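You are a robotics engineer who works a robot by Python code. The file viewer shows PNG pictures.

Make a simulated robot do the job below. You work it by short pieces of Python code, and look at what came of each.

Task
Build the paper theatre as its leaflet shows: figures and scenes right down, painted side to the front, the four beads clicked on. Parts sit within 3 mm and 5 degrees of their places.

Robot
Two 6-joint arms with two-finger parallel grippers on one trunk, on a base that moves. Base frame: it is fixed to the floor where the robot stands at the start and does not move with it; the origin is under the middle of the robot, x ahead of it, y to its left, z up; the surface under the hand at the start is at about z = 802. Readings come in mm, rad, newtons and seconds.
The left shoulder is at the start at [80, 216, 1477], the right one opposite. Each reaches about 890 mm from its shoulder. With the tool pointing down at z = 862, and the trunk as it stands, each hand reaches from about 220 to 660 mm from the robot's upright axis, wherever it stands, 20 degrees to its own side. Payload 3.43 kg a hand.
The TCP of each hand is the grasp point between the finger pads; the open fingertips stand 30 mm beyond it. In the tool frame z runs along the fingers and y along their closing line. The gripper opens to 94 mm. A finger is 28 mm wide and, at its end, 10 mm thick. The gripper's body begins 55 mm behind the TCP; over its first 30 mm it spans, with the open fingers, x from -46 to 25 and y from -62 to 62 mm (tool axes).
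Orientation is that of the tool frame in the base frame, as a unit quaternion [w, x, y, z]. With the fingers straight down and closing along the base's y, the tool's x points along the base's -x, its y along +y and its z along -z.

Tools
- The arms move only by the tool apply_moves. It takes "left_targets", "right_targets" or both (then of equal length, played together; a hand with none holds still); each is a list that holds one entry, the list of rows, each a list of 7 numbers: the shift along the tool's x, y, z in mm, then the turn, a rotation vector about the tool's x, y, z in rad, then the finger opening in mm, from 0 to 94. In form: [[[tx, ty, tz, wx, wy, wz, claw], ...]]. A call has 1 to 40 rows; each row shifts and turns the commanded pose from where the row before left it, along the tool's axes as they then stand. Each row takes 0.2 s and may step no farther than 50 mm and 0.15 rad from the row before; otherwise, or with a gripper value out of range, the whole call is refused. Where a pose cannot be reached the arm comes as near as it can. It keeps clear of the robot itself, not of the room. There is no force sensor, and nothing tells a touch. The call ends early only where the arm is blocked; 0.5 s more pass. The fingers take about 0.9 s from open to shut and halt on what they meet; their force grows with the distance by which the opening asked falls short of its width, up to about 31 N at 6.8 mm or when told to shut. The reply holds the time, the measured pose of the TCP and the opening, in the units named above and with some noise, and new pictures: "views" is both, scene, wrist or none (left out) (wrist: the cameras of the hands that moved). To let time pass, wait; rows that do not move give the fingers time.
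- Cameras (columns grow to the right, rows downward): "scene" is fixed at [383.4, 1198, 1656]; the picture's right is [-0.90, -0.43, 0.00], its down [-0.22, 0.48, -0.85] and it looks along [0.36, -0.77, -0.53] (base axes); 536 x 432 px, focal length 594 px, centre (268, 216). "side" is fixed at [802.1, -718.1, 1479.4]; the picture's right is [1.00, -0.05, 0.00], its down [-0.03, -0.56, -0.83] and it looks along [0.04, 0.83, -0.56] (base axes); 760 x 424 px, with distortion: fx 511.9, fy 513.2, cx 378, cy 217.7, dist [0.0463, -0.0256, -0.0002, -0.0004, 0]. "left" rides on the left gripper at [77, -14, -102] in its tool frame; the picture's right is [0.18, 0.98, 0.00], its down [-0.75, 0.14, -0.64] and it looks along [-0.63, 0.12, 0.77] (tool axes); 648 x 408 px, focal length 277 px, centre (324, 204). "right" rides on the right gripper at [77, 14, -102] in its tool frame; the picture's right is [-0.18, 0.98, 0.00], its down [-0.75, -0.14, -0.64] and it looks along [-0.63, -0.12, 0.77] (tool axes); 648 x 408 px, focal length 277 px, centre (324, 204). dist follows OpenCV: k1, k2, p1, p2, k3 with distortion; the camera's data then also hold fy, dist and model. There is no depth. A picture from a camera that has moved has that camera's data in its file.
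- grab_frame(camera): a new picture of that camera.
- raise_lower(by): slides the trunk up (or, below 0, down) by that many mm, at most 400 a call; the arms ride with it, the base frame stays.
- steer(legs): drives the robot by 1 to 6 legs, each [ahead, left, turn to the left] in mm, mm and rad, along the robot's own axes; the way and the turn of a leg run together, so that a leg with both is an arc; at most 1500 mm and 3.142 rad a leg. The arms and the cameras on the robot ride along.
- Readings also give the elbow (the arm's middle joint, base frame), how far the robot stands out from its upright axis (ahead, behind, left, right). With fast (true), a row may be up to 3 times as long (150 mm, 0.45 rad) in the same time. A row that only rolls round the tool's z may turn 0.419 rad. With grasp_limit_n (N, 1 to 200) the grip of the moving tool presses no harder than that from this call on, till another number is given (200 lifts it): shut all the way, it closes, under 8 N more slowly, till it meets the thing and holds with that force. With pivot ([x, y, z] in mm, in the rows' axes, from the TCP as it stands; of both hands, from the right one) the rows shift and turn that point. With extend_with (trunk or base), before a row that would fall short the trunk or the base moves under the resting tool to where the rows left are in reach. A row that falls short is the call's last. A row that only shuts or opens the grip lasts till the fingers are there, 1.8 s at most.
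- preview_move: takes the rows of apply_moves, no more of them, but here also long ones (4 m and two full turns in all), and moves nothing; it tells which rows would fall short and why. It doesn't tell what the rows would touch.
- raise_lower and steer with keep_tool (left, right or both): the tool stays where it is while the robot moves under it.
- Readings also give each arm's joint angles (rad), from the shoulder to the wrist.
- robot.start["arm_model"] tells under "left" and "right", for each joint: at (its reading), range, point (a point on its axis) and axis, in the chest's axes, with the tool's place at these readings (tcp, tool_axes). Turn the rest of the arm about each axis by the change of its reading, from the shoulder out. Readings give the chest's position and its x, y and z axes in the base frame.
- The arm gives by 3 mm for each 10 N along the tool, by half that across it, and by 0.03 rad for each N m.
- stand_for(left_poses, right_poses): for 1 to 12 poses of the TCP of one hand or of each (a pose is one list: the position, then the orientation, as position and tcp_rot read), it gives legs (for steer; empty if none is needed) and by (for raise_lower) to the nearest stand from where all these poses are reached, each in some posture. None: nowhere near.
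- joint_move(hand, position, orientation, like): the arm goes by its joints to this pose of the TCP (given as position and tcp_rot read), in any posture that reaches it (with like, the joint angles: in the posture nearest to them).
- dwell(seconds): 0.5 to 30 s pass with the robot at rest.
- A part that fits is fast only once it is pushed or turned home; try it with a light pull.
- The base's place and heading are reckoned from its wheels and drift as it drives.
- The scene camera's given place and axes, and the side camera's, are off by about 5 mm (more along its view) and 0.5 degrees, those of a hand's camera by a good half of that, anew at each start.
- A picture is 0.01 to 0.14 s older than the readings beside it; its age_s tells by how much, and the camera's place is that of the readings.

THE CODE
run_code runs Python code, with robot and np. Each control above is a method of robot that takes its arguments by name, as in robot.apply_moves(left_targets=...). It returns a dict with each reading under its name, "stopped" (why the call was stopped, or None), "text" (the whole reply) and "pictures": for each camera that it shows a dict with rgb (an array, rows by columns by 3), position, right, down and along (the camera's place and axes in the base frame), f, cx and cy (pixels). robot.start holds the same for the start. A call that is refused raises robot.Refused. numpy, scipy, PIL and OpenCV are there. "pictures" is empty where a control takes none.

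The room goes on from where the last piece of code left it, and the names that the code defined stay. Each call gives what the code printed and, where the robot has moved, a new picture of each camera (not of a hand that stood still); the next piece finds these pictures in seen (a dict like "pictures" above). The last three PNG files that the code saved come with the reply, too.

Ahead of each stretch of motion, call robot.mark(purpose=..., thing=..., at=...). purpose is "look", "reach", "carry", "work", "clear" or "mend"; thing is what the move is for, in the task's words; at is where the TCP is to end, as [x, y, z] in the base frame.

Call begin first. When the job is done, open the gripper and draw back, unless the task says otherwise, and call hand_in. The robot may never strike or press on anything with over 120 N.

Request:
begin()

```text
The code runs in /workdir/runs/start0.
time_s: 0.0
left_position: [622.7, 212.9, 1089.7]
left_tcp_rot: [0.0, -0.001, 1.0, 0.0]
left_finger_gap: 94.4
left_joint angles: [-0.003, 0.607, 0.0, 1.384, 0.0, -1.991, 0.003]
left_elbow: [319.2, 214.0, 1197.8]
right_position: [595.1, -279.3, 1022.6]
right_tcp_rot: [0.0, 0.0, 1.0, 0.0]
right_finger_gap: 94.1
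right_joint angles: [0.122, 0.492, 0.0, 1.367, 0.0, -1.859, -0.122]
right_elbow: [280.9, -241.7, 1174.6]
trunk travel left (down, up): [-808.0, 32.0]
robot x, y, heading: [-3.5, 1.9, -0.002]
stands out: [668.0, 332.0, 304.0, 341.0]
chest position: [-0.9, -0.4, 1475.8]
chest axes: [[1.0, 0.0, -0.0003], [0.0, 1.0, 0.0], [0.0003, 0.0, 1.0]]
at 0 s; pictures: scene, right, left, side
```

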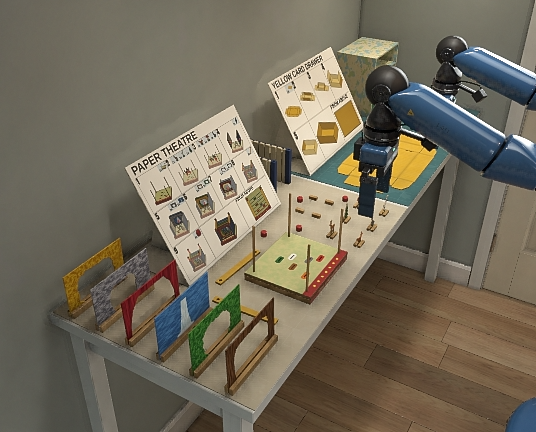

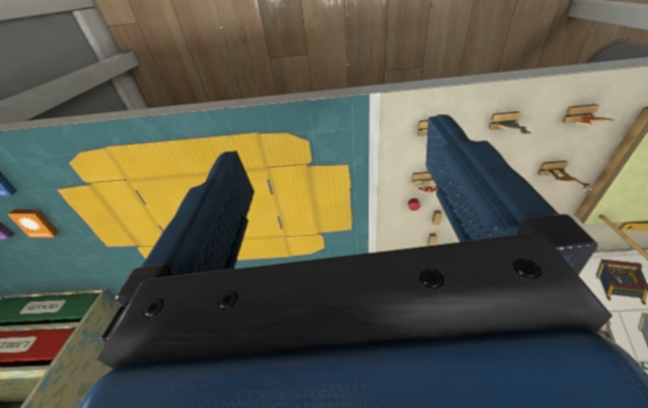

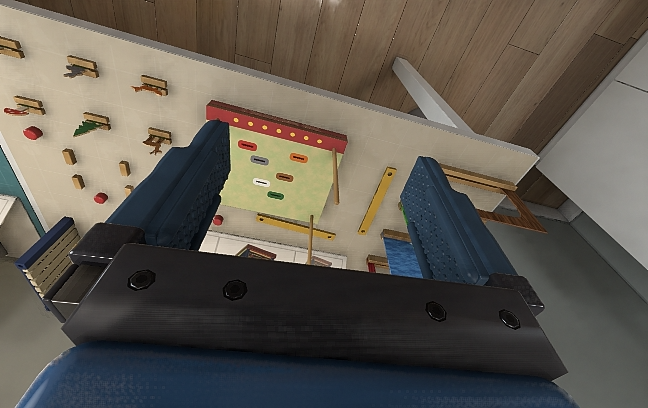

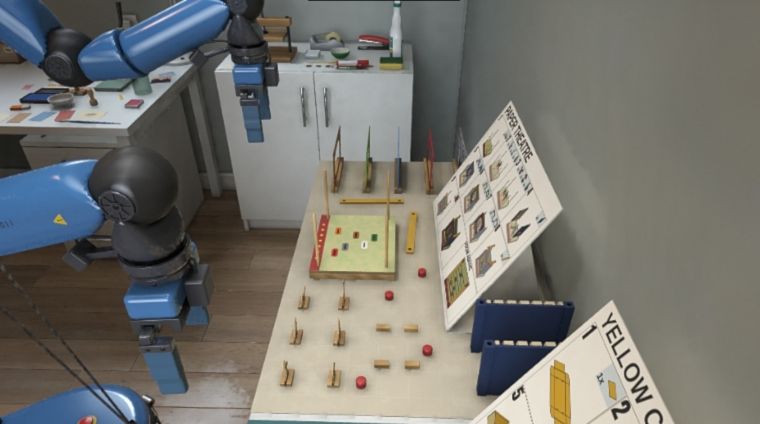

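```python
from PIL import Image
import os
print(os.getcwd())
print(robot.start.keys())
P=robot.start['pictures']
for k,v in P.items():
    print(k,{a:(b if a!='rgb' else b.shape) for a,b in v.items()})
def crop(pic,box,s,name):
    im=Image.fromarray(pic['rgb'] if isinstance(pic,dict) else pic).crop(box)
    im=im.resize((int(im.width*s),int(im.height*s)),Image.LANCZOS); im.save(name)
crop(P['scene'],(115,95,295,295),5,'a.png')
crop(P['scene'],(40,180,400,410),3.5,'b.png')
crop(P['side'],(250,90,600,424),3.2,'c.png')
print(robot.start['arm_model'])
```

```text
/workdir/runs/start0
dict_keys(['stopped', 'text', 'time_s', 'left_position', 'left_tcp_rot', 'left_finger_gap', 'left_joint angles', 'left_elbow', 'right_position', 'right_tcp_rot', 'right_finger_gap', 'right_joint angles', 'right_elbow', 'trunk travel left (down, up)', 'robot x, y, heading', 'stands out', 'chest position', 'chest axes', 'pictures', 'arm_model'])
scene {'position': array([ 383.4, 1198. , 1656. ]), 'right': array([-0.9048, -0.4259,  0.    ]), 'down': array([-0.2243,  0.4765, -0.8501]), 'along': array([ 0.3621, -0.7691, -0.5266]), 'f': 593.5, 'cx': 268.0, 'cy': 216.0, 'age_s': 0.117, 'rgb': (432, 536, 3)}
right {'position': array([ 518. , -263.6, 1125.2]), 'right': array([1.853e-01, 9.827e-01, 8.000e-04]), 'down': array([ 0.754 , -0.1427,  0.6411]), 'along': array([ 0.6302, -0.1182, -0.7674]), 'f': 277.1, 'cx': 324.0, 'cy': 204.0, 'age_s': 0.039, 'rgb': (408, 648, 3)}
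left {'position': array([ 545.7,  198.2, 1191. ]), 'right': array([-0.1848,  0.9828,  0.0012]), 'down': array([0.7539, 0.141 , 0.6418]), 'along': array([ 0.6305,  0.1196, -0.7669]), 'f': 277.1, 'cx': 324.0, 'cy': 204.0, 'age_s': 0.016, 'rgb': (408, 648, 3)}
side {'position': array([ 802.1, -718.1, 1479.4]), 'right': array([ 0.9986, -0.052 ,  0.    ]), 'down': array([-0.029 , -0.558 , -0.8293]), 'along': array([ 0.0431,  0.8282, -0.5588]), 'f': 511.9, 'cx': 378.0, 'cy': 217.7, 'fy': 513.2, 'dist': array([ 0.0463, -0.0256, -0.0002, -0.0004,  0.    ]), 'model': 'radial', 'age_s': 0.057, 'rgb': (424, 760, 3)}
{'left': {'at': [-0.00279, 0.60685, 0.0, 1.38474, 0.0, -1.99142, 0.00279], 'range': [[-1.8675, 1.8675], [-1.15192, 2.16421], [0.0, 0.0], [0.03491, 2.56563], [-2.86234, 2.86234], [-2.00713, 2.00713], [-3.00197, 3.00197]], 'point': [[79.5, 215.7, 102.1], [79.6, 215.7, 0.2], [141.6, 215.5, -89.1], [316.7, 215.0, -276.3], [424.6, 214.7, -268.6], [621.7, 214.1, -180.3], [621.7, 214.1, -250.3]], 'axis': [[-0.0003, 0.0, 1.0], [-0.0028, -1.0, 0.0], [0.0, 0.0, 0.0], [-0.0028, -1.0, 0.0], [-0.9127, 0.0026, -0.4087], [-0.0028, -1.0, 0.0], [-0.0003, 0.0, 1.0]], 'slides': [False, False, False, False, False, False, False], 'tcp': [621.8, 214.1, -385.3], 'tool_axes': [[-1.0, 0.0, -0.0003], [0.0, 1.0, 0.0], [0.0003, 0.0, -1.0]]}, 'right': {'at': [0.12235, 0.49218, 0.0, 1.36624, 0.0, -1.8586, -0.12235], 'range': [[-1.8675, 1.8675], [-1.15192, 2.16421], [0.0, 0.0], [0.03491, 2.56563], [-2.86234, 2.86234], [-2.00713, 2.00713], [-3.00197, 3.00197]], 'point': [[79.5, -215.6, 102.1], [79.6, -215.6, 0.2], [130.6, -221.9, -95.6], [282.0, -240.5, -301.6], [389.2, -253.7, -308.2], [594.7, -279.0, -246.9], [594.7, -279.0, -316.9]], 'axis': [[0.0003, 0.0, -1.0], [-0.1221, -0.9925, 0.0], [0.0, 0.0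, 0.0], [-0.1221, -0.9925, 0.0], [0.9516, -0.1171, 0.284], [-0.1221, -0.9925, 0.0], [0.0003, 0.0, -1.0]], 'slides': [False, False, False, False, False, False, False], 'tcp': [594.7, -279.0, -451.9], 'tool_axes': [[-1.0, 0.0001, -0.0003], [0.0001, 1.0, 0.0], [0.0003, 0.0, -1.0]]}}
at 0 s; pictures: a.png, b.png, c.png
```

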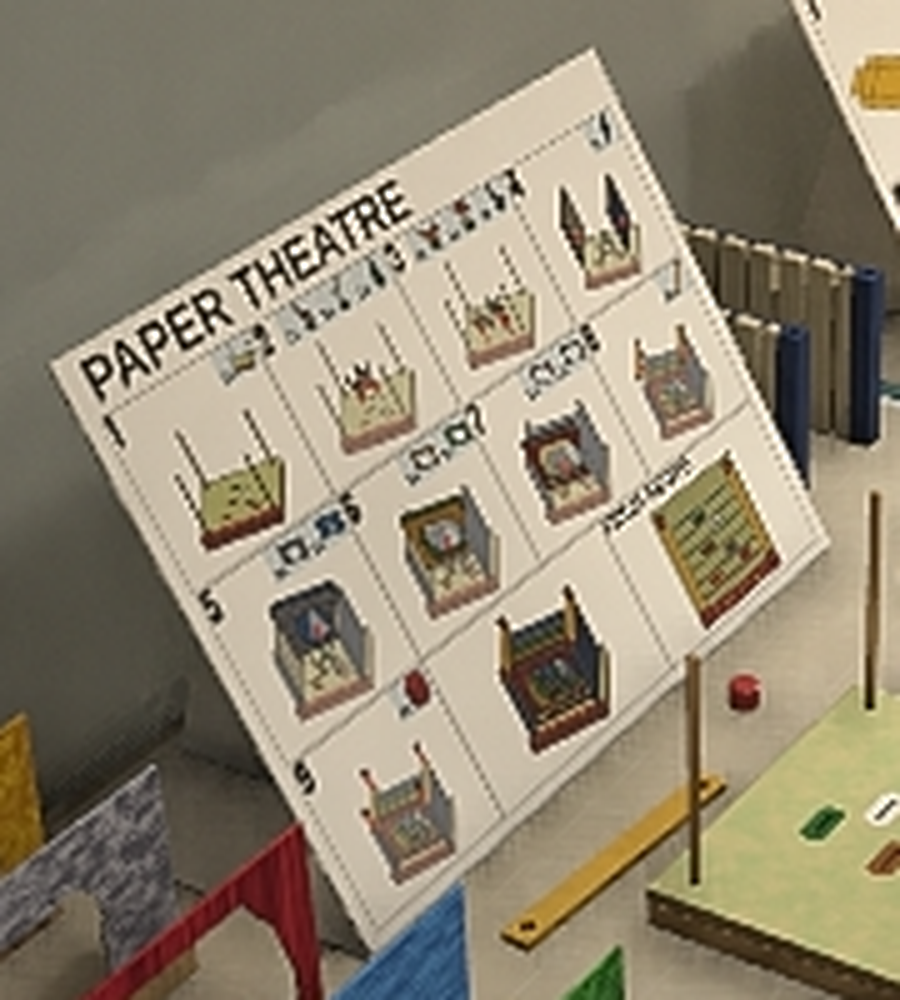

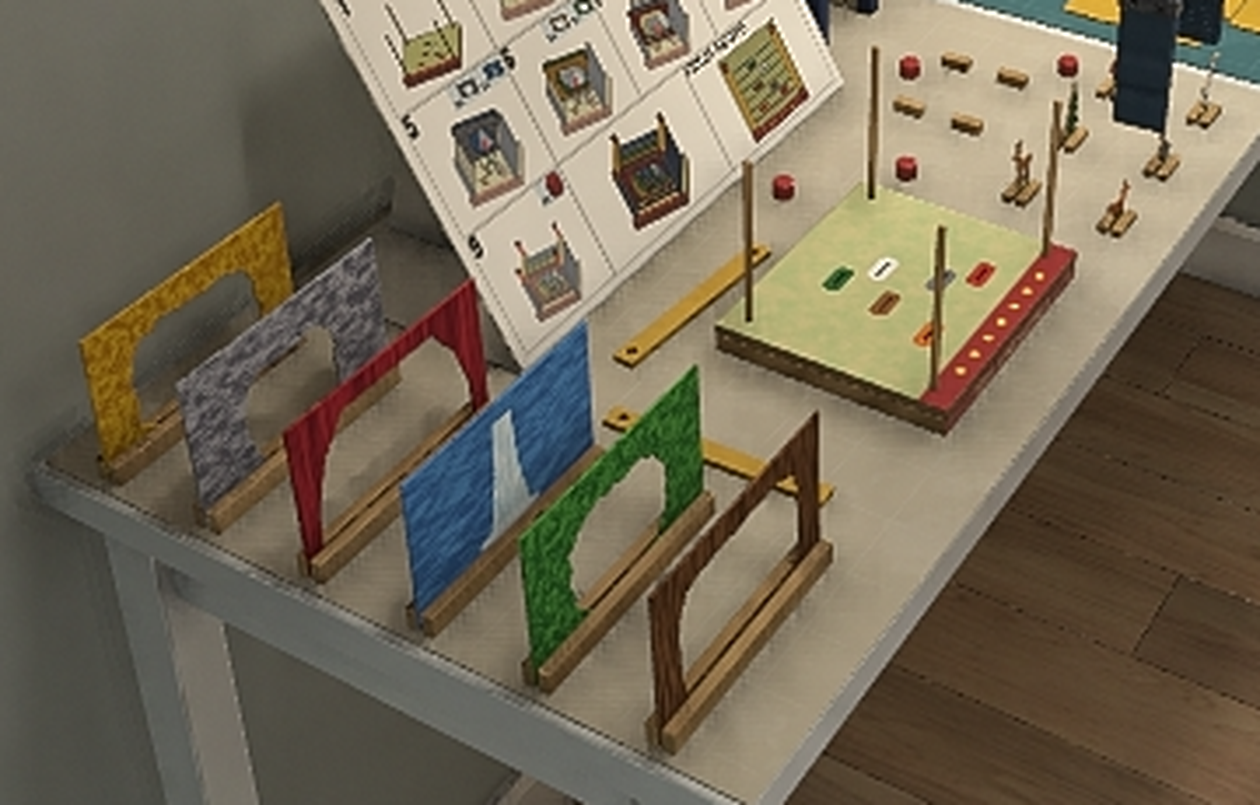

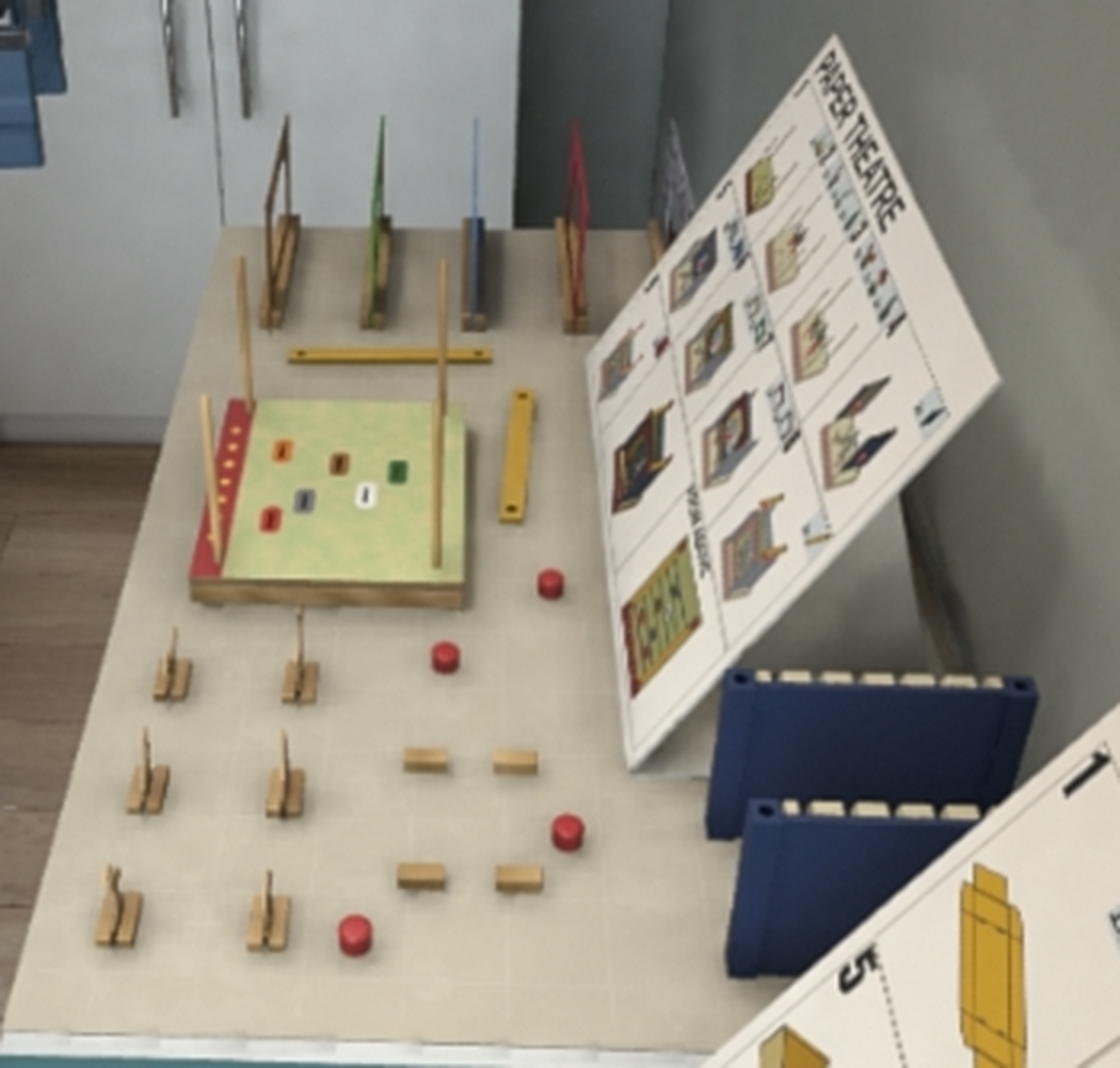

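```python
import cv2, time
def grab(cam):
    r=robot.grab_frame(camera=cam)
    return r['pictures'][cam]
def avg(cam,n=8):
    ps=[grab(cam) for i in range(n)]
    p=dict(ps[-1]); p['rgb']=np.clip(np.mean([q['rgb'].astype(float) for q in ps],0)+.5,0,255).astype(np.uint8)
    for k in ['position','right','down','along']:
        p[k]=np.mean([q[k] for q in ps],0)
    return p
r=robot.grab_frame(camera='scene'); print(r['text'])
S0=avg('scene',12); D0=avg('side',12); L0=avg('left',8); R0=avg('right',8)
def rect(pic,pts,W,H,name):
    M=cv2.getPerspectiveTransform(np.float32(pts),np.float32([[0,0],[W,0],[W,H],[0,H]]))
    o=cv2.warpPerspective(pic['rgb'],M,(W,H),flags=cv2.INTER_LANCZOS4); Image.fromarray(o).save(name); return o
rect(S0,[(125,167),(233.5,104),(280.5,203.5),(189,285.5)],1200,1000,'a.png')
rect(D0,[(510.5,100.5),(562,208),(446.5,330.5),(432.5,203)],1200,1000,'b.png')
crop(L0,(0,0,648,330),2.4,'c.png')
```

```text
taken
at 0 s; pictures: a.png, b.png, c.png
```

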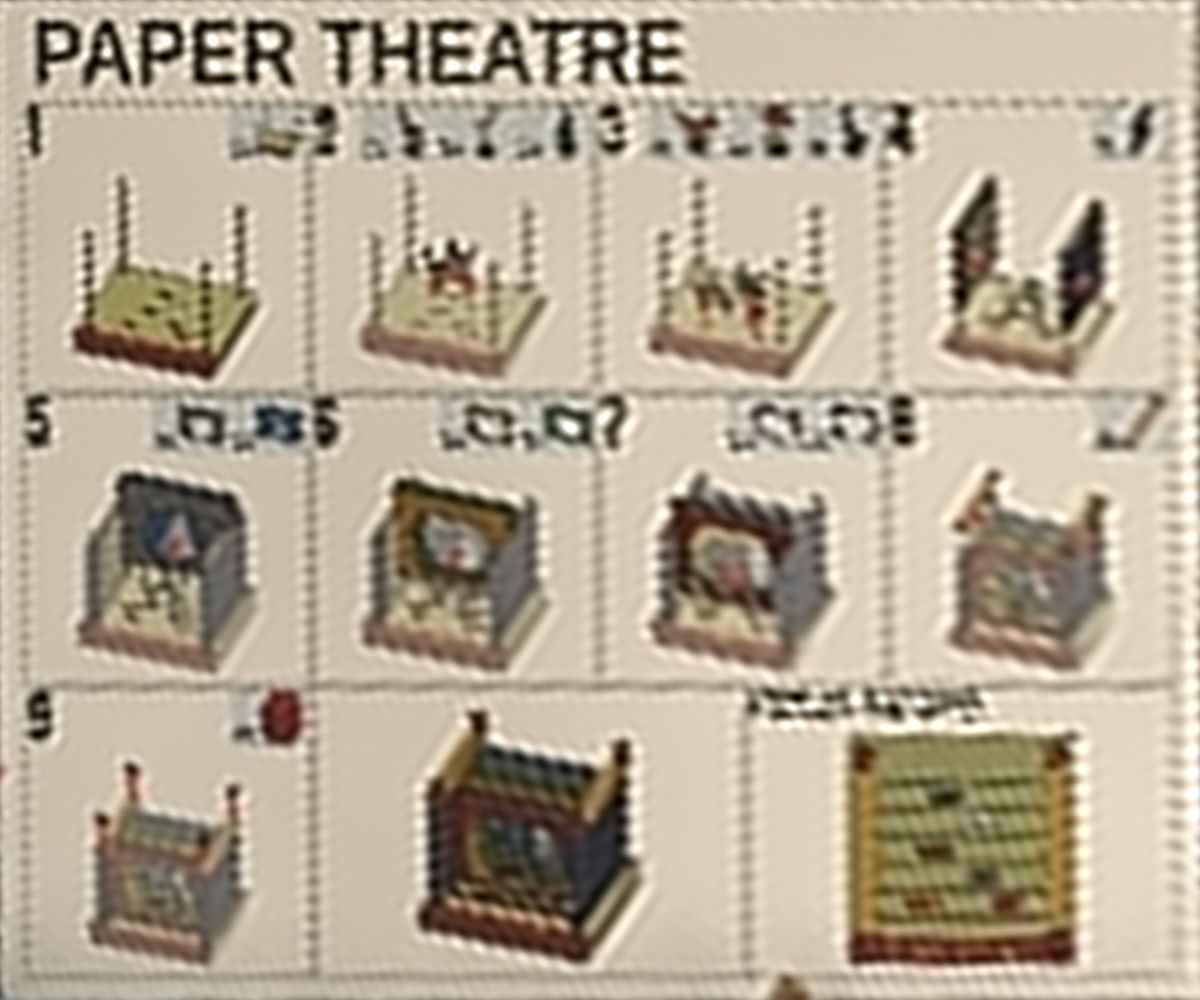

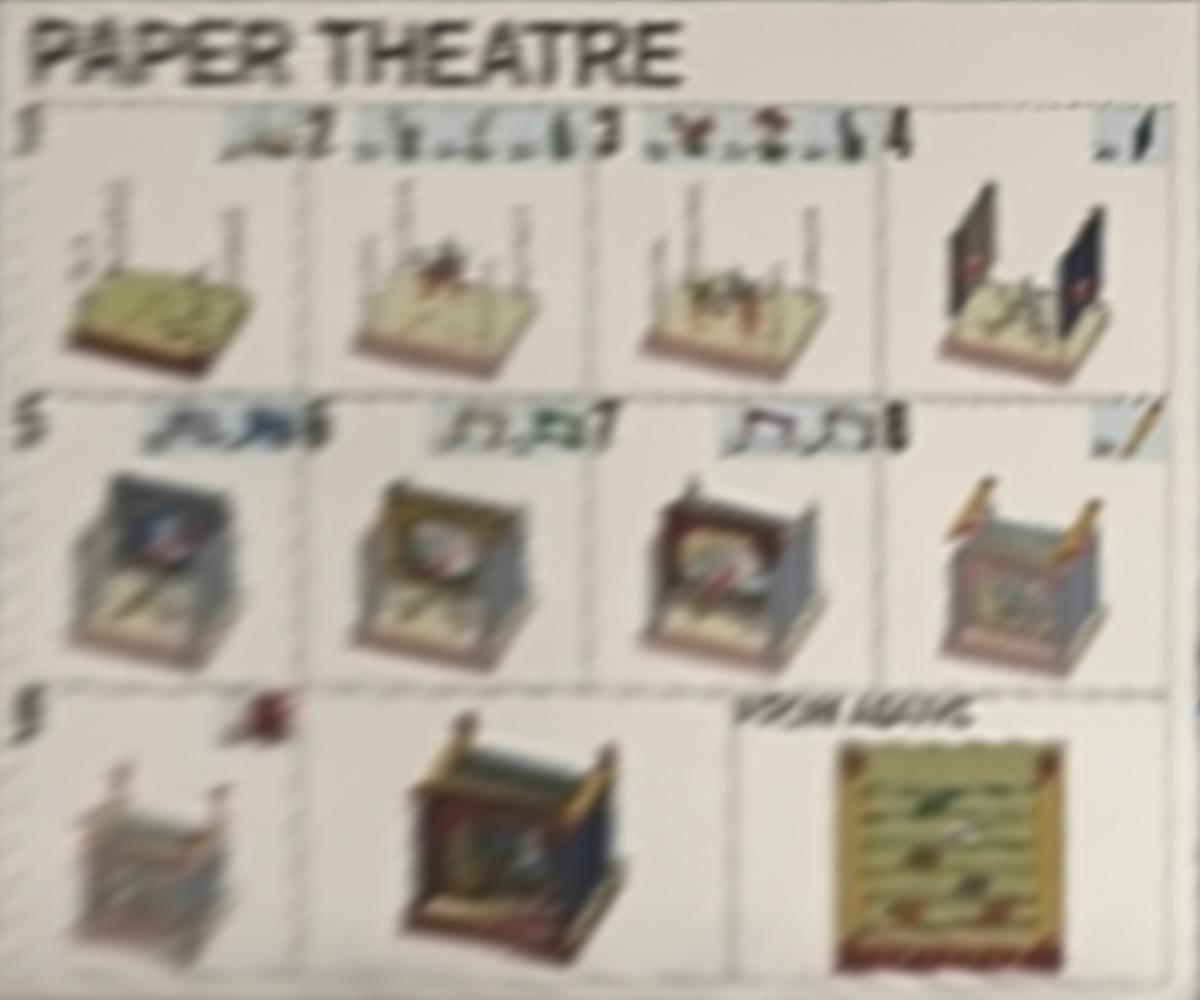

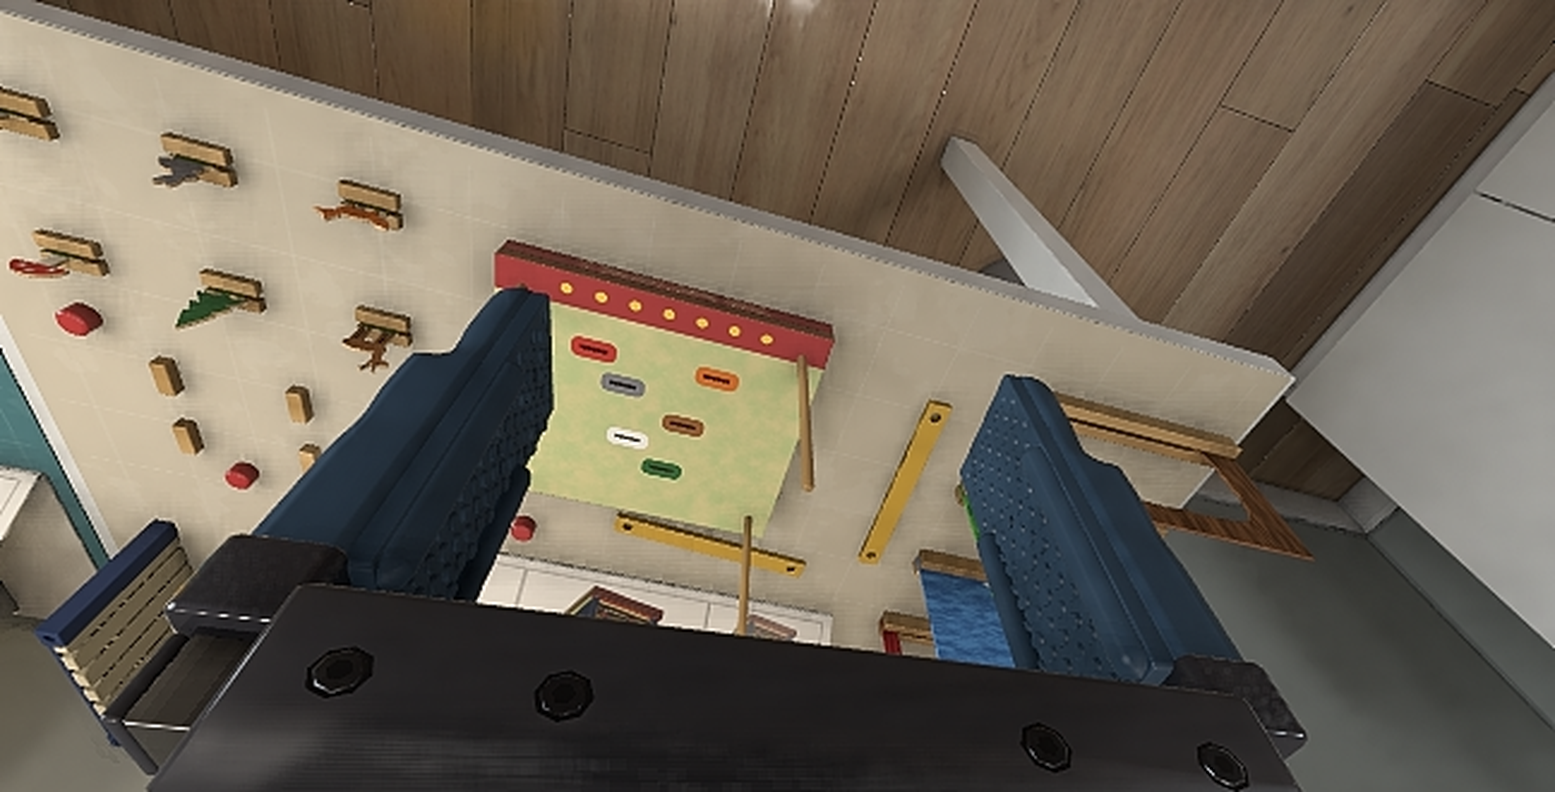

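```python
from scipy.spatial.transform import Rotation as Rot
from scipy.optimize import least_squares
from PIL import ImageDraw
np.set_printoptions(precision=2,suppress=True,linewidth=160)
def camR(p):
    M=np.array([p['right'],p['down'],p['along']],float); U,_,V=np.linalg.svd(M); return U@V
def proj(p,X):
    X=np.atleast_2d(np.array(X,float)); c=(X-p['position'])@camR(p).T
    x=c[:,0]/c[:,2]; y=c[:,1]/c[:,2]
    if 'dist' in p:
        k1,k2,p1,p2,k3=p['dist']; r2=x*x+y*y; d=1+k1*r2+k2*r2**2+k3*r2**3
        x,y=x*d+2*p1*x*y+p2*(r2+2*x*x), y*d+p1*(r2+2*y*y)+2*p2*x*y
    return np.stack([p['cx']+p['f']*x,p['cy']+p.get('fy',p['f'])*y],1)
def ray(p,uv):
    x=(uv[0]-p['cx'])/p['f']; y=(uv[1]-p['cy'])/p.get('fy',p['f'])
    if 'dist' in p:
        x,y=cv2.undistortPoints(np.array([[[x,y]]],float),np.eye(3),np.array(p['dist'],float))[0,0]
    d=camR(p).T@np.array([x,y,1.]); return d/np.linalg.norm(d)
def onz(p,uv,z,ax=2):
    d=ray(p,uv); return p['position']+d*(z-p['position'][ax])/d[ax]
def tri(obs):
    A=np.zeros((3,3)); b=np.zeros(3)
    for p,uv in obs:
        d=ray(p,uv); M=np.eye(3)-np.outer(d,d); A+=M; b+=M@p['position']
    X=np.linalg.solve(A,b)
    X=least_squares(lambda X:np.concatenate([proj(p,X)[0]-uv for p,uv in obs]),X).x
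    return X,np.array([np.linalg.norm(proj(p,X)[0]-uv) for p,uv in obs])
def zoom(pic,box,s,name,pts=None,lines=None,step=None,gain=1.0):
    # pixel coordinates: continuous, (0,0) = corner of the first pixel
    x0,y0,x1,y1=box
    a=pic['rgb']
    if gain!=1.0: a=(255*(a/255.)**(1/gain)).astype(np.uint8)
    im=Image.fromarray(a).crop(box).resize((int((x1-x0)*s),int((y1-y0)*s)),Image.BICUBIC)
    d=ImageDraw.Draw(im)
    step=step or (10 if s>=5 else 20)
    for x in range((x0//step+1)*step,x1,step):
        d.line([((x-x0)*s,0),((x-x0)*s,8)],fill=(255,255,0)); d.text(((x-x0)*s-8,9),str(x),fill=(255,255,0))
    for y in range((y0//step+1)*step,y1,step):
        d.line([(0,(y-y0)*s),(8,(y-y0)*s)],fill=(255,255,0)); d.text((10,(y-y0)*s-5),str(y),fill=(255,255,0))
    if pts is not None:
        for u,v in proj(pic,pts):
            u=(u-x0)*s; v=(v-y0)*s; d.line([(u-5,v),(u+5,v)],fill=(255,0,255)); d.line([(u,v-5),(u,v+5)],fill=(255,0,255))
    if lines is not None:
        for ln in lines:
            q=(proj(pic,ln)-[x0,y0])*s; d.line([tuple(t) for t in q],fill=(0,255,255))
    if name: im.save(name)
    return im
zoom(S0,(235,185,395,315),8,'a.png')
zoom(D0,(270,160,440,400),5,'b.png')
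zoom(L0,(0,20,400,250),4,'c.png')
```

```text
at 0 s; pictures: a.png, b.png, c.png
```

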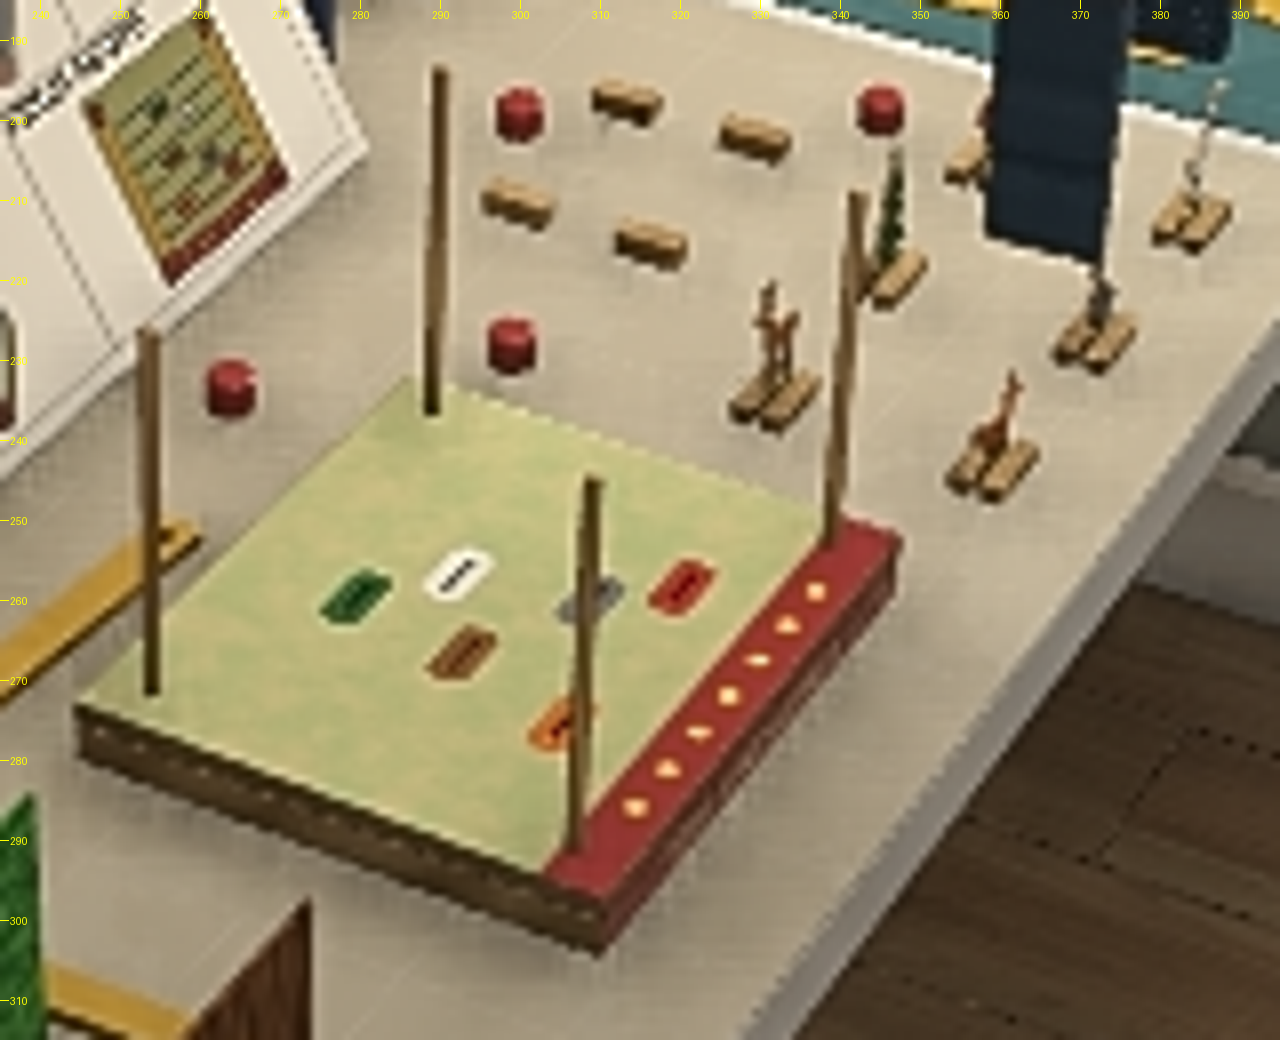

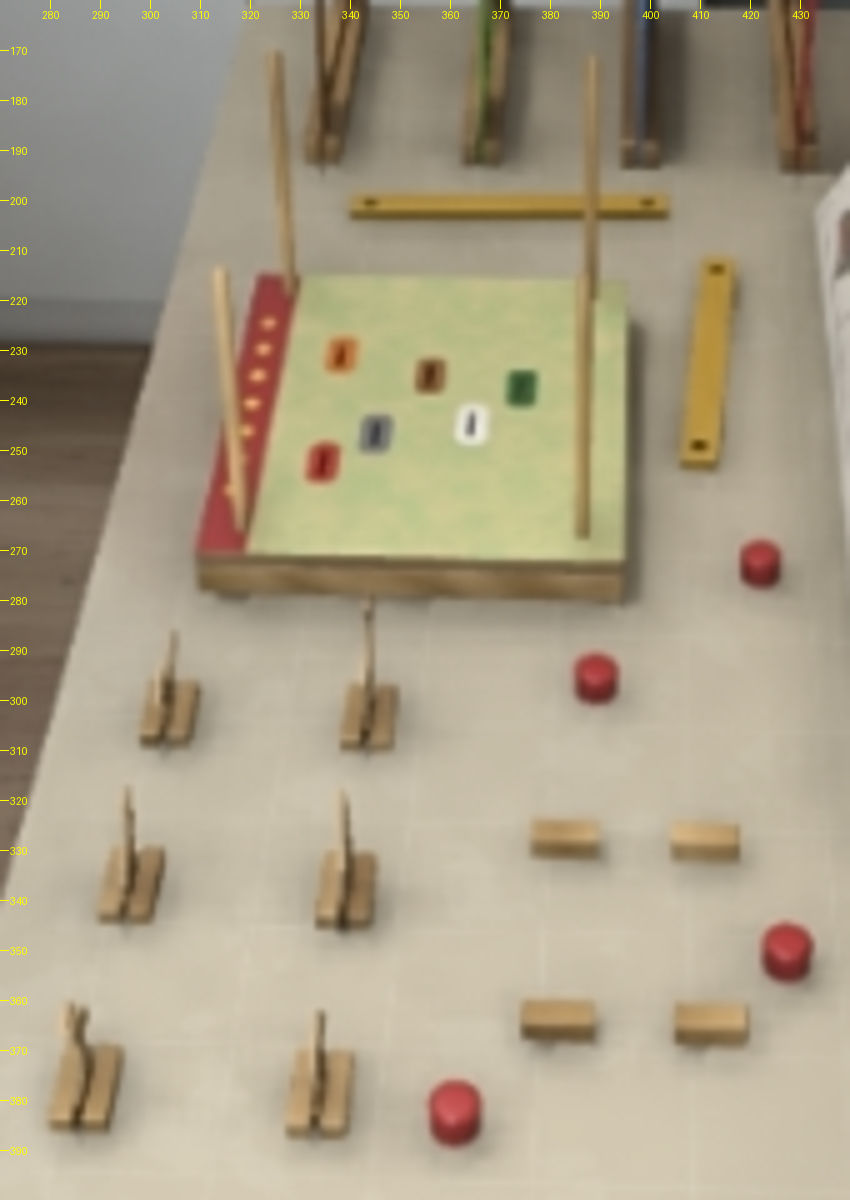

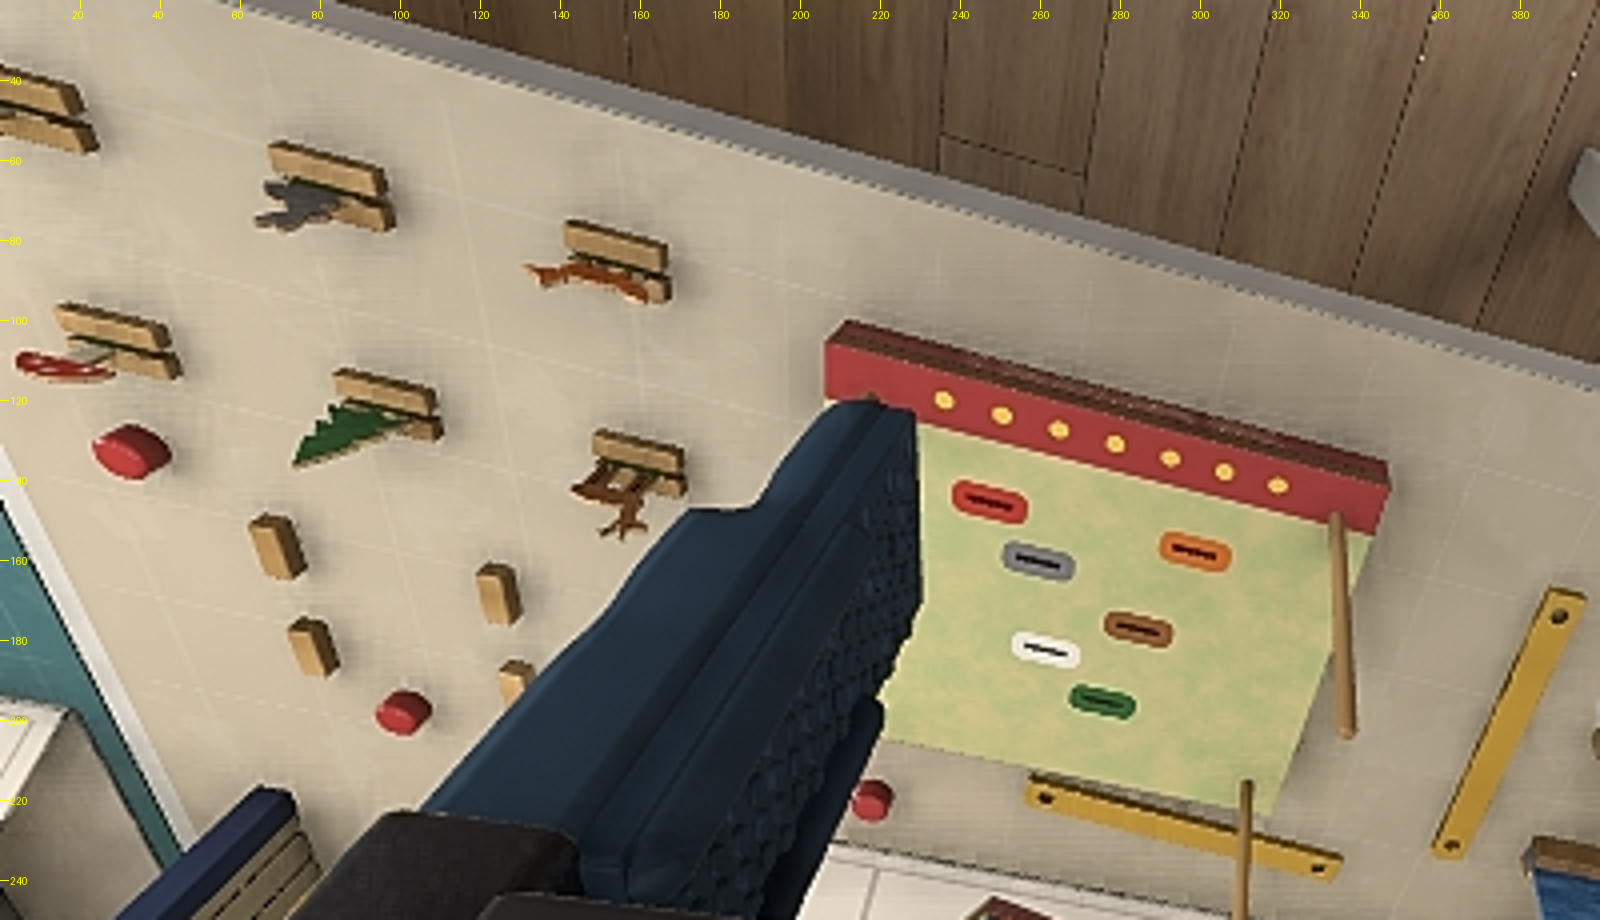

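```python
def s_(x,y): return (235+x/8,185+y/8)
def d_(x,y): return (270+x/5,160+y/5)
def l_(x,y): return (0+x/4,20+y/4)
obs={
'slot_green':{'S':s_(356,596),'D':d_(521,388),'L':l_(1102,701)},
'slot_white':{'S':s_(458,574),'D':d_(471,424),'L':l_(1045,650)},
'slot_brown':{'S':s_(462,652),'D':d_(430,376),'L':l_(1138,629)},
'slot_gray':{'S':s_(590,601),'D':d_(376,433),'L':l_(1038,561)},
'slot_red':{'S':s_(682,587),'D':d_(323,462),'L':l_(989,502)},
'slot_orange':{'D':d_(341,355),'L':l_(1194,552)},
'top_FL':{'S':s_(593,480),'D':d_(275,53),'L':l_(1347,733)},
'top_FR':{'S':s_(858,194),'D':d_(220,271)},
'top_BL':{'S':s_(148,331),'D':d_(593,57)},
'top_BR':{'S':s_(440,69),'D':d_(585,277)},
'bot_FL':{'S':s_(574,850),'D':d_(290,292),'L':l_(1336,517)},
'bot_FR':{'S':s_(831,544),'D':d_(242,529)},
'bot_BL':{'S':s_(152,693),'D':d_(592,297),'L':l_(1246,783)},
'bot_BR':{'S':s_(432,413),'D':d_(582,536)},
'c_FL':{'S':s_(600,899),'D':d_(258,274),'L':l_(1391,486)},
'c_FR':{'S':s_(903,537),'D':d_(196,552),'L':l_(826,341)},
'c_BL':{'S':s_(73,703),'D':d_(627,281),'L':l_(1270,818)},
'c_BR':{'S':s_(407,376),'D':d_(625,561)},
'bead1':{'S':s_(231,388),'D':d_(761,564),'L':l_(872,801)},
'bead2':{'S':s_(512,346),'D':d_(596,679)},
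'bead3':{'S':s_(519,115),'D':d_(787,952),'L':l_(403,712)},
'bead4':{'S':s_(881,111),'D':d_(455,1113),'L':l_(131,452)},
'railA_h1':{'D':d_(699,445),'S':s_(166,535),'L':l_(1046,797)},
'railA_h2':{'D':d_(717,269),'L':l_(1318,868)},
'railB_h1':{'D':d_(370,203),'L':l_(1559,616)},
'railB_h2':{'D':d_(648,203),'L':l_(1452,846)},
'fir_tip':{'S':s_(896,148),'D':d_(342,789),'L':l_(293,464)},
}
C={'S':S0,'D':D0,'L':L0,'R':R0}
for k,o in obs.items():
    X,e=tri([(C[c],np.array(uv)) for c,uv in o.items()]); print(k,X,e)
zoom(R0,(370,60,648,330),5,'a.png')
zoom(S0,(45,225,295,405),6,'b.png')
zoom(D0,(420,280,600,410),7,'c.png')
```

```text
slot_green [838.72 169.59 832.58] [2.59 1.38 1.9 ]
slot_white [816.86 145.68 832.09] [2.44 1.31 1.68]
slot_brown [799.95 180.98 832.53] [2.5  1.49 1.79]
slot_gray [776.54 141.62 831.88] [2.53 1.35 1.67]
slot_red [754.96 123.47 831.62] [2.56 1.34 1.59]
slot_orange [762.74 200.52 827.8 ] [0.14 0.09]
top_FL [737.24 247.88 954.82] [1.94 1.46 1.11]
top_FR [724.66  76.08 955.4 ] [0.21 0.17]
top_BL [874.02 229.33 956.92] [0.12 0.12]
top_BR [859.48  63.16 956.86] [0.1  0.08]
bot_FL [737.39 247.75 832.8 ] [1.72 1.33 1.32]
bot_FR [724.8   75.96 833.04] [0.24 0.2 ]
bot_BL [872.88 235.22 833.06] [1.98 1.31 1.76]
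bot_BR [859.49  63.53 834.02] [0.07 0.06]
c_FL [722.24 264.36 832.6 ] [2.08 1.5  1.57]
c_FR [706.02  70.39 829.89] [2.83 1.32 1.46]
c_BL [890.84 248.78 833.22] [1.89 1.36 1.65]
c_BR [875.16  47.53 833.96] [0.02 0.01]
bead1 [930.49  66.9  816.51] [3.12 1.2  2.21]
bead2 [860.32  -3.17 819.67] [0.07 0.05]
bead3 [ 915.55 -131.2   813.7 ] [3.85 0.71 1.92]
bead4 [ 802.93 -189.65  812.29] [3.93 0.61 1.5 ]
railA_h1 [913.39 146.29 816.56] [1.35 2.73 2.17]
railA_h2 [938.21 283.46 812.33] [0.24 0.2 ]
railB_h1 [774.5  351.1  811.85] [0.2  0.13]
railB_h2 [911.05 344.33 812.13] [0.37 0.29]
fir_tip [767.14 -92.89 858.49] [3.93 0.76 1.52]
at 0 s; pictures: a.png, b.png, c.png
```

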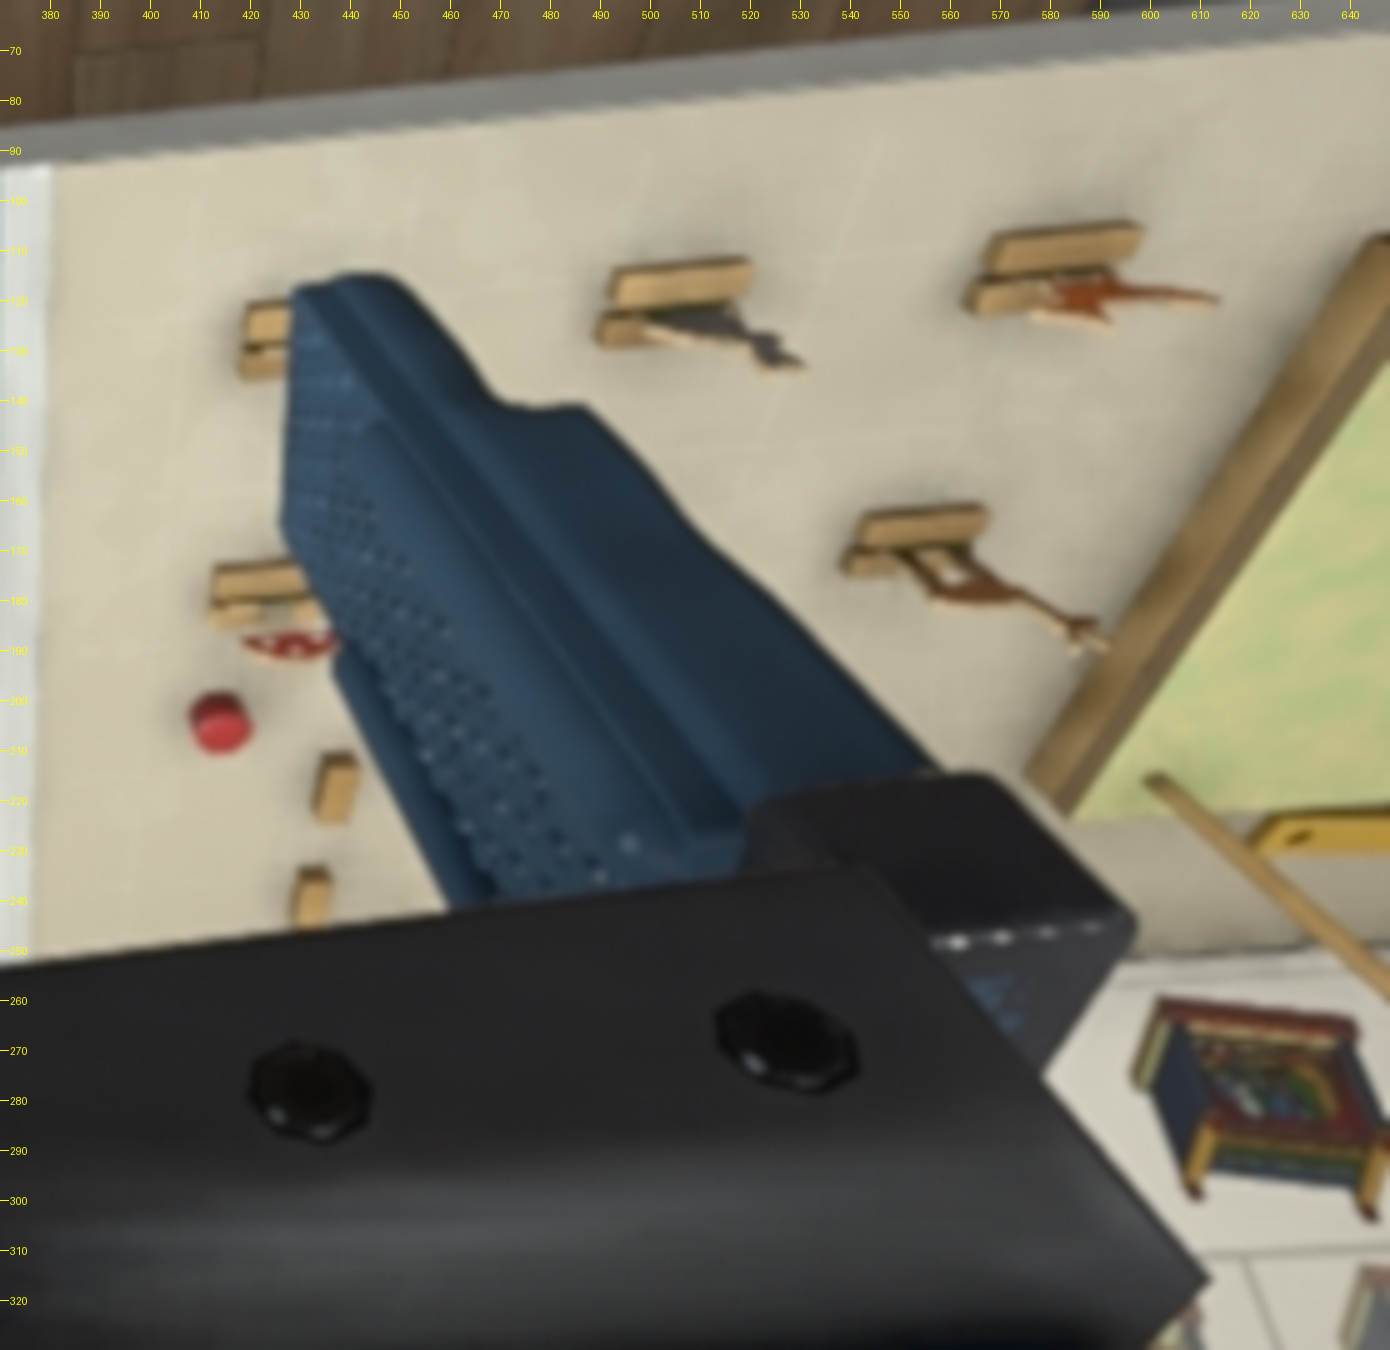

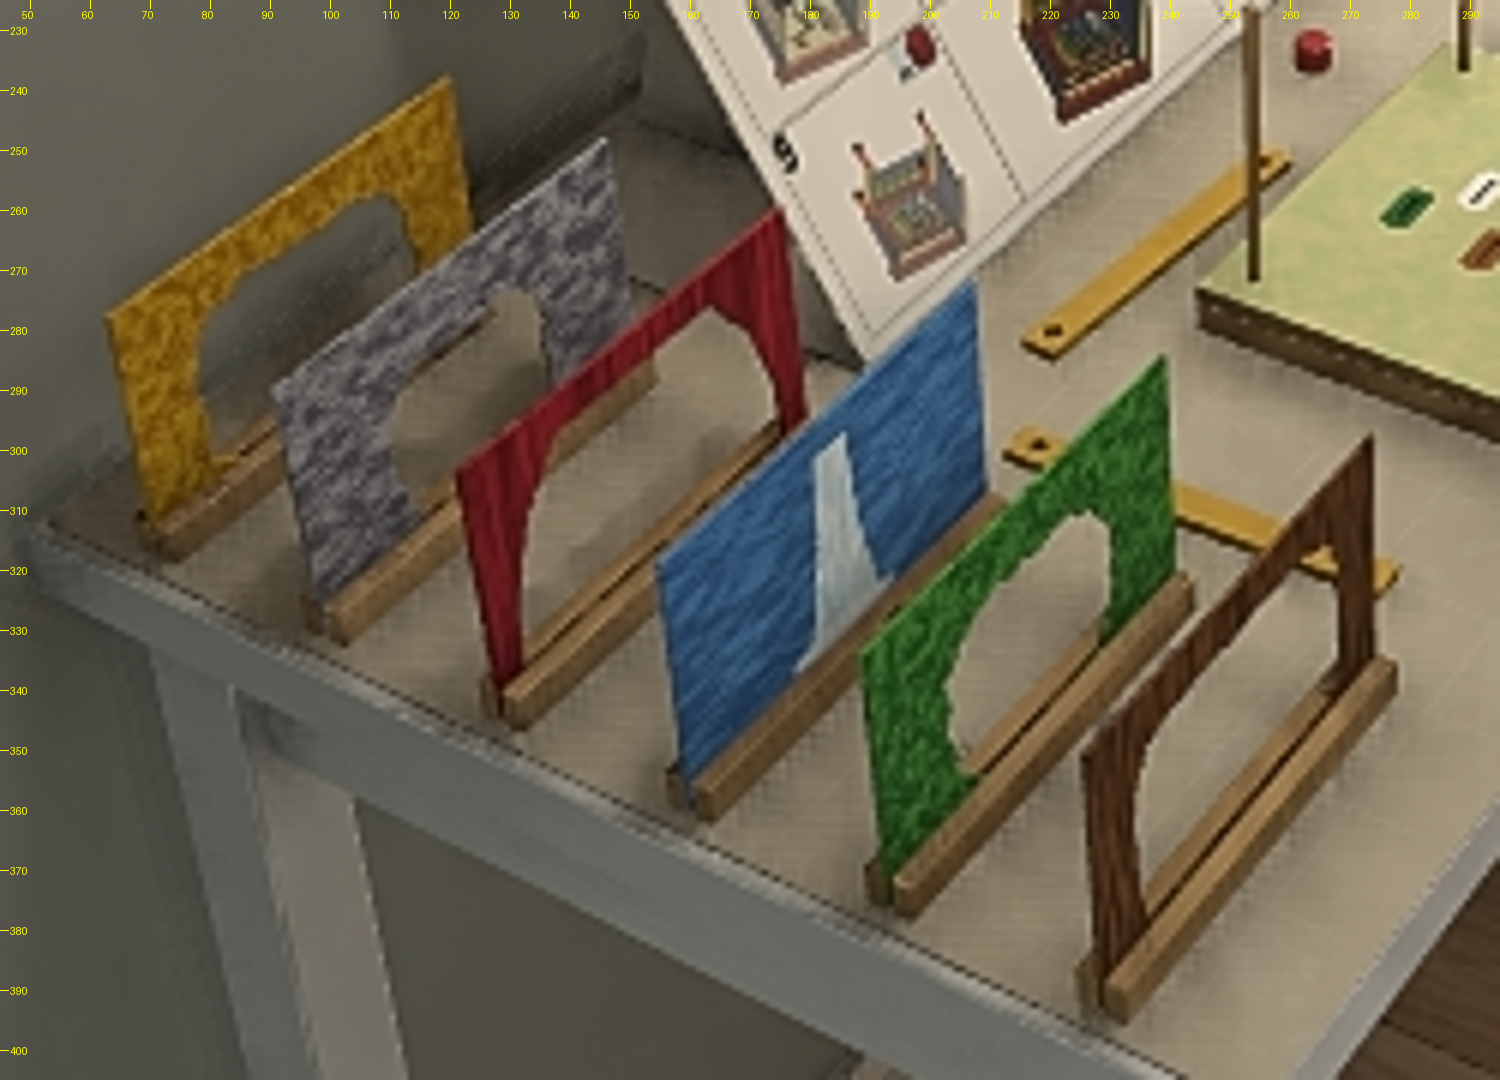

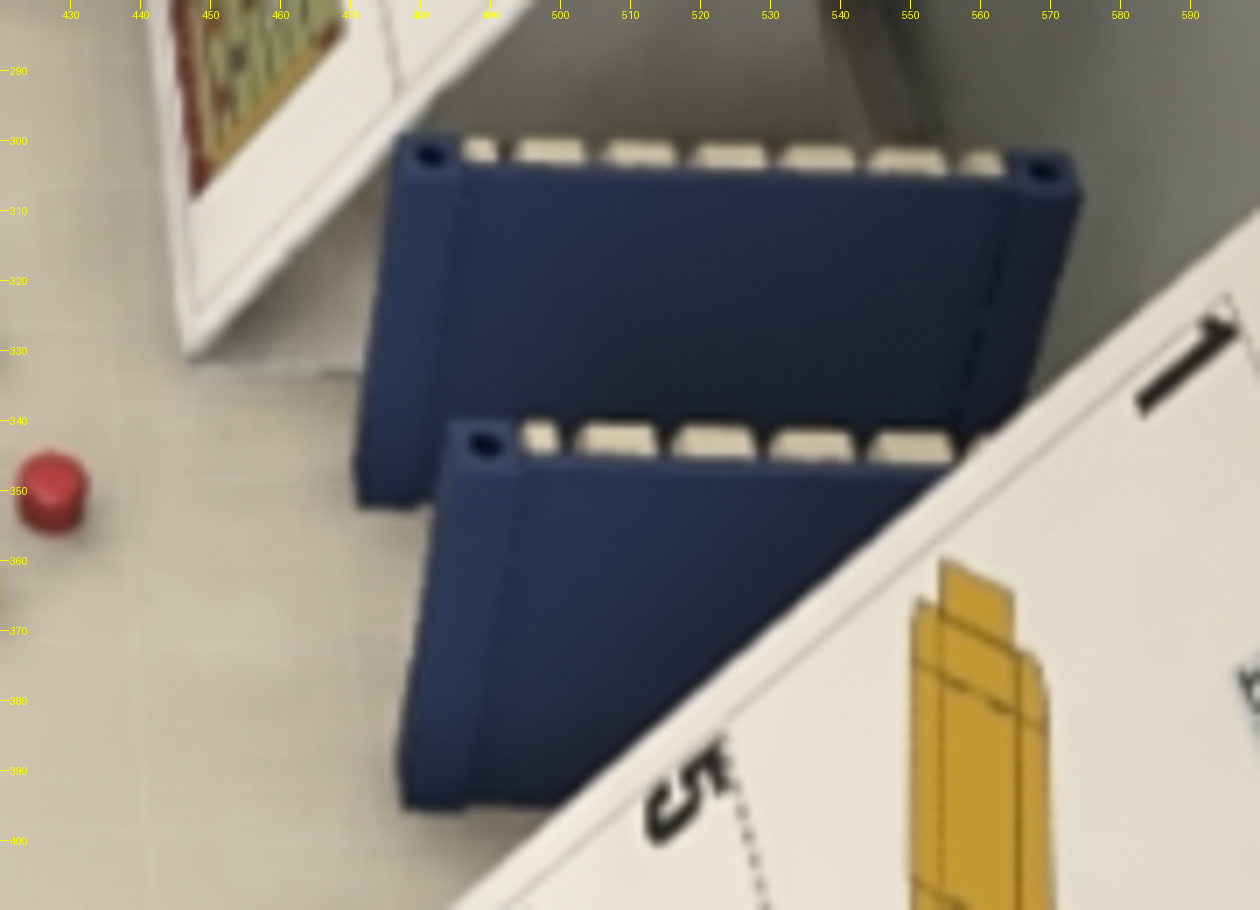

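```python
ps=[robot.grab_frame(camera='left') for i in range(8)]
print(ps[0].keys())
for p in ps:
    q=p['pictures']['left']; print(q['position'],np.round(q['right']*1000,1),np.round(q['along']*1000,1),q['age_s'])
print([m for m in dir(robot) if not m.startswith('_')])
r=robot.preview_move(left_targets=[[[0,0,10,0,0,0,94]]]); print(r['text'], r.keys())
zoom(S0,(225,95,305,215),9,'a.png')
zoom(D0,(310,90,580,215),5.5,'b.png')
zoom(L0,(0,180,130,340),7,'c.png')
```

```text
dict_keys(['stopped', 'text', 'taken', 'pictures'])
[ 545.7  198.2 1191. ] [-184.8  982.8    1.2] [ 630.5  119.6 -766.9] 0.016
[ 545.7  198.2 1191. ] [-184.8  982.8    1.2] [ 630.5  119.6 -766.9] 0.016
[ 545.7  198.2 1191. ] [-184.8  982.8    1.2] [ 630.5  119.6 -766.9] 0.016
[ 545.7  198.2 1191. ] [-184.8  982.8    1.2] [ 630.5  119.6 -766.9] 0.016
[ 545.7  198.2 1191. ] [-184.8  982.8    1.2] [ 630.5  119.6 -766.9] 0.016
[ 545.7  198.2 1191. ] [-184.8  982.8    1.2] [ 630.5  119.6 -766.9] 0.016
[ 545.7  198.2 1191. ] [-184.8  982.8    1.2] [ 630.5  119.6 -766.9] 0.016
[ 545.7  198.2 1191. ] [-184.8  982.8    1.2] [ 630.5  119.6 -766.9] 0.016
['Refused', 'start']
every row is in reach dict_keys(['stopped', 'text', 'every row is in reach', 'pictures'])
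at 0 s; pictures: scene, side, a.png, b.png, c.png
```

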